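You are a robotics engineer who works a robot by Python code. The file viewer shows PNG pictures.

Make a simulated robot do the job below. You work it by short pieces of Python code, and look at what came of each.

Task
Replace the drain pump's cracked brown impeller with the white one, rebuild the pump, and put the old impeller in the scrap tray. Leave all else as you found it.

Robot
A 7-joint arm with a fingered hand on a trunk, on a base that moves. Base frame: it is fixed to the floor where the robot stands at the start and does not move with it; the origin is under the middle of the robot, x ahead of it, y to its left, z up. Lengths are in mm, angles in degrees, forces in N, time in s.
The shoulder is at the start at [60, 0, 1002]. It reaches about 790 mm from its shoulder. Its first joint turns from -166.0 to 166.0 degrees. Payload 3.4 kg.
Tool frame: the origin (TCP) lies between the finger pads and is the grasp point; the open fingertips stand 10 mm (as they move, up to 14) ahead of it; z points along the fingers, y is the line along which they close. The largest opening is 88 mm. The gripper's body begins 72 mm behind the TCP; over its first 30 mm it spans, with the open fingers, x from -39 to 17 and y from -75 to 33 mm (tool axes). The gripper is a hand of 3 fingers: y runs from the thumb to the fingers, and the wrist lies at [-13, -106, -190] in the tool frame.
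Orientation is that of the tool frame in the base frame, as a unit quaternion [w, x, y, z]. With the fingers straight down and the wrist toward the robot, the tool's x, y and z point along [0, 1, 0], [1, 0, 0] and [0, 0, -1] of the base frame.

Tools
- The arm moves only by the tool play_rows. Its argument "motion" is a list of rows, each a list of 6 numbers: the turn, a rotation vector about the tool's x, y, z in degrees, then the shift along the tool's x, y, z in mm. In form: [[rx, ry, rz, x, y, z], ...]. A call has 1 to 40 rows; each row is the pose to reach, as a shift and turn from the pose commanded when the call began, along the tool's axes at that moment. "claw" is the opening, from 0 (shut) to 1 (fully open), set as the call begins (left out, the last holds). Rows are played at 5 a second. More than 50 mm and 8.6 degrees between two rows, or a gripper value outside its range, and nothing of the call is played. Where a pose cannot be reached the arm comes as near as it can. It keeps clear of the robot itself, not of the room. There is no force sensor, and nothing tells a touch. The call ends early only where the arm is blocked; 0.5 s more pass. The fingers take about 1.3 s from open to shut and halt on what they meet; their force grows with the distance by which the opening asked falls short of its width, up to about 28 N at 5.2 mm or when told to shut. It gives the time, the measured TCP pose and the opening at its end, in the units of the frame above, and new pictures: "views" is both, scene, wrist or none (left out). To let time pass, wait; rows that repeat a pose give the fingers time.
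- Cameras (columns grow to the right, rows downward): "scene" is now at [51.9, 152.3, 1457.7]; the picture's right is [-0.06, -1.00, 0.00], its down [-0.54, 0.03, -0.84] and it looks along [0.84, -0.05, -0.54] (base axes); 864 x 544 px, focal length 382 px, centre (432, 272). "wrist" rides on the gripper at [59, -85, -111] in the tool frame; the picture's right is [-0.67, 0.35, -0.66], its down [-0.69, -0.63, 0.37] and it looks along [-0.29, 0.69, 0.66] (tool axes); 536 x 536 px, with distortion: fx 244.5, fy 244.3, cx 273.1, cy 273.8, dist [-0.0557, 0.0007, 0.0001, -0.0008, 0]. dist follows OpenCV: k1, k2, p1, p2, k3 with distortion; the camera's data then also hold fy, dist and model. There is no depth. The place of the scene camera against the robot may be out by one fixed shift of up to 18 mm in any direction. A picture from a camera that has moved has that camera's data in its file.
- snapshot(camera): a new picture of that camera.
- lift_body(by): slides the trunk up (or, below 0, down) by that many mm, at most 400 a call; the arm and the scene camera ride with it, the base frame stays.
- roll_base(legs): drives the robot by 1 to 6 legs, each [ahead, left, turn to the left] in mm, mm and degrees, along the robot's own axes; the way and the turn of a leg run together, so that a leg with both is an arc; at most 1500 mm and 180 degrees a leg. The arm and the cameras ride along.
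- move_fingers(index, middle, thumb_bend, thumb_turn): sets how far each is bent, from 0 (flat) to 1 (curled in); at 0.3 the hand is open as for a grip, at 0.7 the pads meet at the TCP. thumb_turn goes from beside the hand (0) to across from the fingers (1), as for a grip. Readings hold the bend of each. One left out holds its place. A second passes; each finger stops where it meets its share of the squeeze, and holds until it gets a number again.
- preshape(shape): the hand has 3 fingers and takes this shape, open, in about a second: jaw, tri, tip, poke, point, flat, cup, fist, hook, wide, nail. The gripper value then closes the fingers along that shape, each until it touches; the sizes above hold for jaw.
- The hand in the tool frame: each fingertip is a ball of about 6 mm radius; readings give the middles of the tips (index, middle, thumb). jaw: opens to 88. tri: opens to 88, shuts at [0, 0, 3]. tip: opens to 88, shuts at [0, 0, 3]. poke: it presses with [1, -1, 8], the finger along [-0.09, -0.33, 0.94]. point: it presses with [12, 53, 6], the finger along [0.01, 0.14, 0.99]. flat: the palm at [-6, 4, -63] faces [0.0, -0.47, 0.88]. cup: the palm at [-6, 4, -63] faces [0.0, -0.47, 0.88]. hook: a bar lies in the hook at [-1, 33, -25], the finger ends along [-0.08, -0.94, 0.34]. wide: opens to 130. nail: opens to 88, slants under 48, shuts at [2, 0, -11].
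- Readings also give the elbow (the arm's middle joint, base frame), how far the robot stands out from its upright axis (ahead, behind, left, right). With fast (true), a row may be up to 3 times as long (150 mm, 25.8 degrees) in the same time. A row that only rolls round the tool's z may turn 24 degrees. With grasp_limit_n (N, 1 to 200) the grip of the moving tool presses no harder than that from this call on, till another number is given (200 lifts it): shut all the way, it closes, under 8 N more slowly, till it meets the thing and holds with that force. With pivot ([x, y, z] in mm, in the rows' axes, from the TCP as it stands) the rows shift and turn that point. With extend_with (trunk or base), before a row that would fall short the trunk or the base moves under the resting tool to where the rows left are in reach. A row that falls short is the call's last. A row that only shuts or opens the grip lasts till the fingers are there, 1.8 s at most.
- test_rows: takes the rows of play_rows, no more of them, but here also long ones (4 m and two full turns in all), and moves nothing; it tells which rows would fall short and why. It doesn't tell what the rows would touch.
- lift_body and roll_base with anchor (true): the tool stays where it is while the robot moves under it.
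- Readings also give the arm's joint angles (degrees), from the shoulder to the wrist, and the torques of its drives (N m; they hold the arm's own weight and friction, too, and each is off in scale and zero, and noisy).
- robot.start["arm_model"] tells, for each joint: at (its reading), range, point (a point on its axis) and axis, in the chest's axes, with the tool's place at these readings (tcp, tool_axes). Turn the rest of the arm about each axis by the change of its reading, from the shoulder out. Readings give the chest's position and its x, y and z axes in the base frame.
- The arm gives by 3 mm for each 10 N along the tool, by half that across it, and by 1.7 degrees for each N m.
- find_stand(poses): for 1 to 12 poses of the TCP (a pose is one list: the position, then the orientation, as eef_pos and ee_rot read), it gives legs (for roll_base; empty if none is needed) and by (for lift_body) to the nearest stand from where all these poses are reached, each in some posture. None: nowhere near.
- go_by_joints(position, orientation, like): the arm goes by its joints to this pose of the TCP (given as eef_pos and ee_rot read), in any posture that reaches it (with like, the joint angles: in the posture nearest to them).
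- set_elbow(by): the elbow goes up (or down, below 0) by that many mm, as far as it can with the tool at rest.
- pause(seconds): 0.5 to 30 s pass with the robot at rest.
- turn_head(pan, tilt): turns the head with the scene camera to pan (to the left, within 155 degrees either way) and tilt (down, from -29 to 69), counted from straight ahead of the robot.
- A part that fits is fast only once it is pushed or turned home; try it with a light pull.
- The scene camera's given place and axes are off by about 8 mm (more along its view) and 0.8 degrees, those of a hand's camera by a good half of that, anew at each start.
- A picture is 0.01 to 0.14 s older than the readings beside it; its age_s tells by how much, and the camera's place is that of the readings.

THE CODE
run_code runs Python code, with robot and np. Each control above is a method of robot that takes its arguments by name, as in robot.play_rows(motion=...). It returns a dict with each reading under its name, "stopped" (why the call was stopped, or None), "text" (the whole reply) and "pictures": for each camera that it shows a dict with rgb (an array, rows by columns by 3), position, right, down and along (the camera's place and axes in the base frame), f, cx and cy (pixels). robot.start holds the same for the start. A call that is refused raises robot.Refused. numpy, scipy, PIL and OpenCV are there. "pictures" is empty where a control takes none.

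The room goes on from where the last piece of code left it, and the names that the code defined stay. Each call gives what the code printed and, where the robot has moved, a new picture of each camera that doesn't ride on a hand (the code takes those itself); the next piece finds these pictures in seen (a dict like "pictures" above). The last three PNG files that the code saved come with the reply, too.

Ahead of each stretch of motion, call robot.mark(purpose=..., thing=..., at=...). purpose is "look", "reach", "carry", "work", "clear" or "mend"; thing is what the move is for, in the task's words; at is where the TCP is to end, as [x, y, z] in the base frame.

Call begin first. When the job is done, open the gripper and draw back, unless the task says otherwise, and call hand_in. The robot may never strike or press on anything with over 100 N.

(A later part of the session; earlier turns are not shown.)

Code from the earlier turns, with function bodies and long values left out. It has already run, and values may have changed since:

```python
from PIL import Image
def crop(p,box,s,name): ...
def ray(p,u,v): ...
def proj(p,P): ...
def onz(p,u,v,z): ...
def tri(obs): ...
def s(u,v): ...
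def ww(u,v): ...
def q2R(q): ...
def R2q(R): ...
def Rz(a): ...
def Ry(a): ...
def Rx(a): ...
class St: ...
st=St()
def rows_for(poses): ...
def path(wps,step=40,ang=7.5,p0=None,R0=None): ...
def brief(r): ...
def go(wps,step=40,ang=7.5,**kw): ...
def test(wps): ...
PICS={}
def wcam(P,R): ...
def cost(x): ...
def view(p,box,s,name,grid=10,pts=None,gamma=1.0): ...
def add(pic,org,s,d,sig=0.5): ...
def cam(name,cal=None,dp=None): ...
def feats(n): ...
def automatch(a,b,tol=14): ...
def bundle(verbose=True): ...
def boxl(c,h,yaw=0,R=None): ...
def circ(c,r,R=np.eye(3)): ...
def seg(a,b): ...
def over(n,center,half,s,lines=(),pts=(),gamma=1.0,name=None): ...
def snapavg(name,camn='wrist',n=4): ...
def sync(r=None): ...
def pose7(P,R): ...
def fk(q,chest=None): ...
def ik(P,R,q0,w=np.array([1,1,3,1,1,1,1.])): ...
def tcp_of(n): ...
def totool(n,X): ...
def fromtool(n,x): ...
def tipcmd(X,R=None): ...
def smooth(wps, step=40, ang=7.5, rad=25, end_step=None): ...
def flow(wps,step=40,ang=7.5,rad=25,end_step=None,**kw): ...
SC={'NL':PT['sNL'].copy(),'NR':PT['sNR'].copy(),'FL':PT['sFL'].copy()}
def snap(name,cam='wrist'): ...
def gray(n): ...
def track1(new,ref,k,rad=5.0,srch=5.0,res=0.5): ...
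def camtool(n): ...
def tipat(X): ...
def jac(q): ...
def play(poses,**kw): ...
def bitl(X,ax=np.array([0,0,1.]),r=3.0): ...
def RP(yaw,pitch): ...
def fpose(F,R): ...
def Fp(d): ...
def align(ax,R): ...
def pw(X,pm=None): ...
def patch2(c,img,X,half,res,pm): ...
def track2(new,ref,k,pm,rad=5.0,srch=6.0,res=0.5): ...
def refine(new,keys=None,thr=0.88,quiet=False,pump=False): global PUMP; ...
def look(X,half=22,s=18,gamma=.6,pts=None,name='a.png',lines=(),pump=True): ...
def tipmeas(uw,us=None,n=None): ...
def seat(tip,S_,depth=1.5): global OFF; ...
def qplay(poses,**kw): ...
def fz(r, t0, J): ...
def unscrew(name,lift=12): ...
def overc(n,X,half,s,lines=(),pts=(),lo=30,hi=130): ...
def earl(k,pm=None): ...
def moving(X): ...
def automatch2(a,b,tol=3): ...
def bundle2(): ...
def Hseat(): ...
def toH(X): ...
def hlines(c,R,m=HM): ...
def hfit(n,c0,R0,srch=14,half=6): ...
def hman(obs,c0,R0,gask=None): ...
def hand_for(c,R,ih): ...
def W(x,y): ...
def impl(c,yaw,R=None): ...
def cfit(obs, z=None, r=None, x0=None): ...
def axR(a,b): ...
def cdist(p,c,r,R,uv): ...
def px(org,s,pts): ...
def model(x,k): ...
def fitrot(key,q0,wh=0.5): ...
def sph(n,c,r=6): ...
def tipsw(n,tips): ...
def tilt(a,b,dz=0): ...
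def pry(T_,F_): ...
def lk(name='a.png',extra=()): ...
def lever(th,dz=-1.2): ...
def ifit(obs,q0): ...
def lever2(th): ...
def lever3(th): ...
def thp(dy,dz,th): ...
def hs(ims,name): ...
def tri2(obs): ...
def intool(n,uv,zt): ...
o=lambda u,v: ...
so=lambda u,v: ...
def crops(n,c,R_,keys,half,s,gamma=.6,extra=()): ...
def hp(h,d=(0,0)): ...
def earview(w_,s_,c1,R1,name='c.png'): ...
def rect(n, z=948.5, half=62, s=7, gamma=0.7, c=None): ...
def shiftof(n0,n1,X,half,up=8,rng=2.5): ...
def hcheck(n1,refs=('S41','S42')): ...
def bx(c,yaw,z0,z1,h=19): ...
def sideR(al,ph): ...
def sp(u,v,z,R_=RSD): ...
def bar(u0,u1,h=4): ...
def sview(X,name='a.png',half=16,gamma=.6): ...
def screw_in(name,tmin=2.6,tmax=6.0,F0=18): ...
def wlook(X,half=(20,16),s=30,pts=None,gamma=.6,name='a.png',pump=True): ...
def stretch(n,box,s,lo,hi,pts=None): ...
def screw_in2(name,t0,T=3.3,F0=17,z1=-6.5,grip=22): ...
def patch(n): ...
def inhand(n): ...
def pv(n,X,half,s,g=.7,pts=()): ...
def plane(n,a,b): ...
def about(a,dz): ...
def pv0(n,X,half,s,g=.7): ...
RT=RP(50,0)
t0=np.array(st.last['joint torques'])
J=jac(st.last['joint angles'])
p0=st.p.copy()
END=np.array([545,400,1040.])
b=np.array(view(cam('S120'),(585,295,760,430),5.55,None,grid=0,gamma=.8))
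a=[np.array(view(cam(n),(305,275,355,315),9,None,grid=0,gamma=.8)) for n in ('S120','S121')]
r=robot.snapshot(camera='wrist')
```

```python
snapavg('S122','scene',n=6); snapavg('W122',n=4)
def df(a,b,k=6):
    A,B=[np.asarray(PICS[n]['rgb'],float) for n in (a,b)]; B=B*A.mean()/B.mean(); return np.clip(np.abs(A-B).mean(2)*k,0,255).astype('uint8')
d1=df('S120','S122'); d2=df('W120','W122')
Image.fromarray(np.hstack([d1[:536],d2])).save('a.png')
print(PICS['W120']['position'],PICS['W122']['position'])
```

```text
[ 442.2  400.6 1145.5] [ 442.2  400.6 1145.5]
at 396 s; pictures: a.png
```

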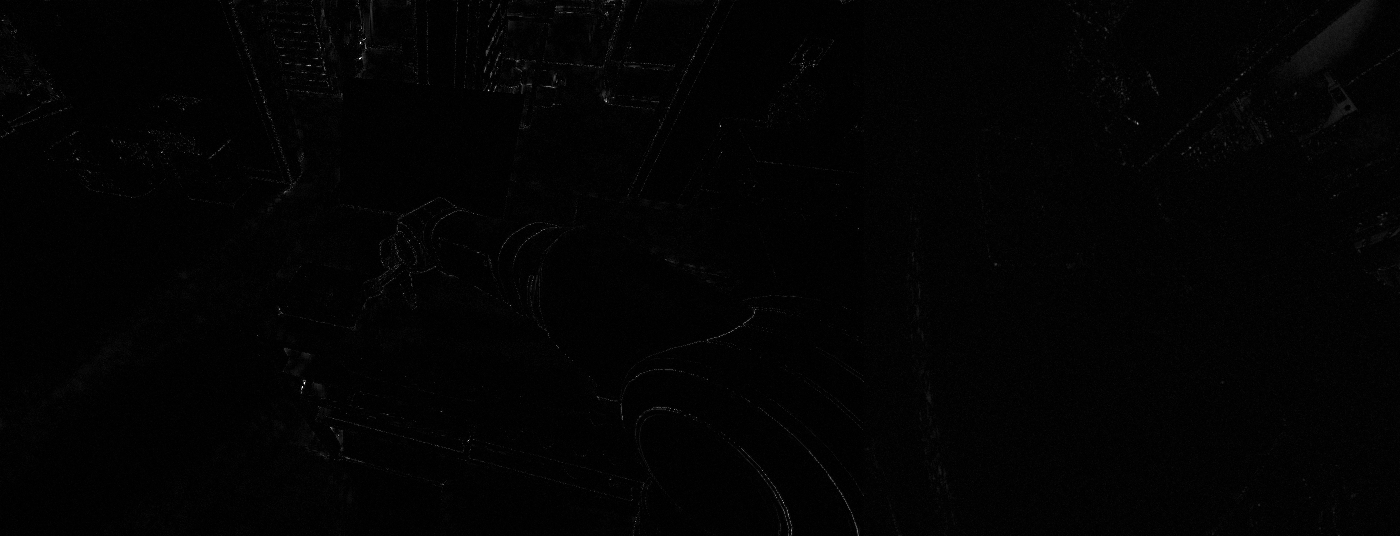

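```python
fr=[]
for i in range(3):
    snap('Wz%d'%i,'wrist'); fr.append('Wz%d'%i)
X=np.array([600,575,895.])
hs([pv0(n,X,(22,22),10,g=.8) for n in ['W120']+fr],'a.png')
Image.fromarray(np.asarray(PICS['W122']['rgb']).clip(0,255).astype('uint8')).resize((1072,1072),Image.BICUBIC).save('w.png')
```

```text
at 399 s; pictures: a.png, w.png
```

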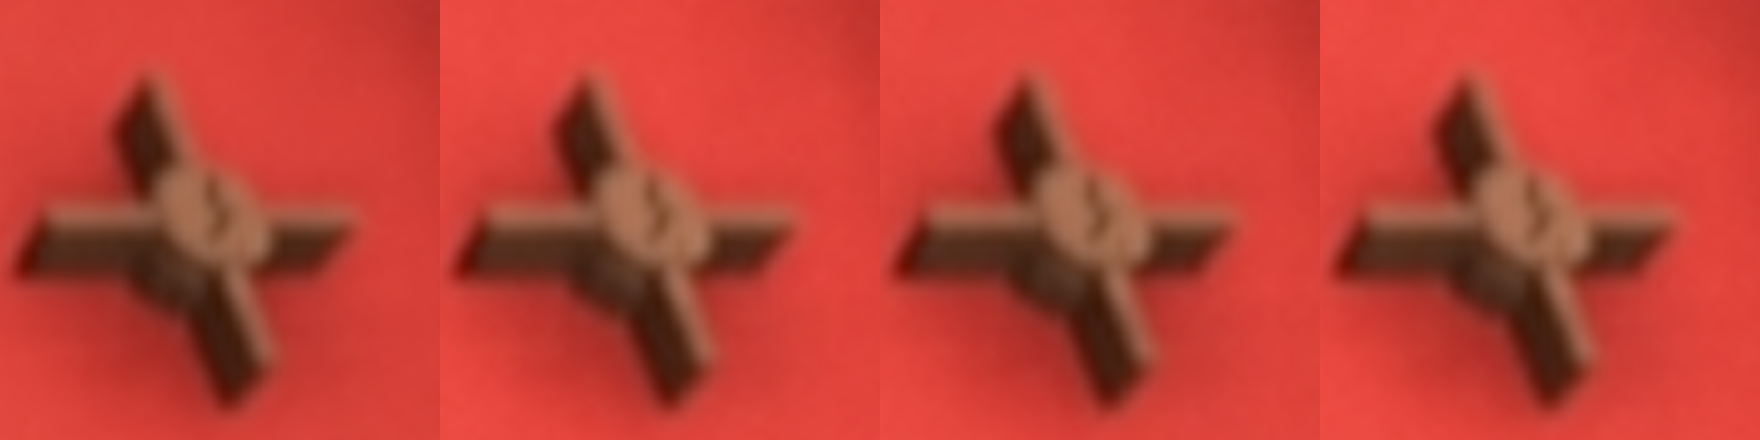

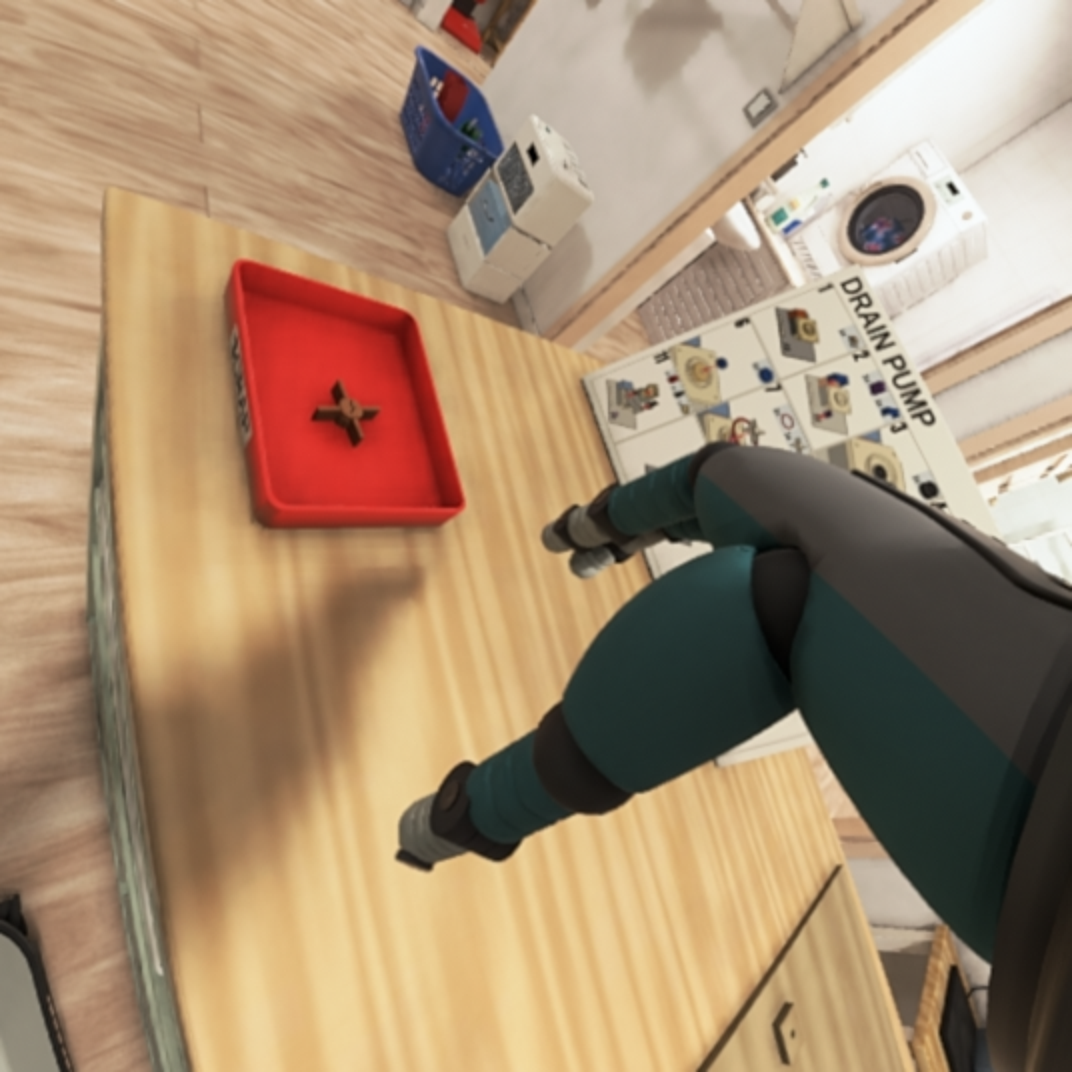

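Request:
hand_in()

```text
Handed in.
```

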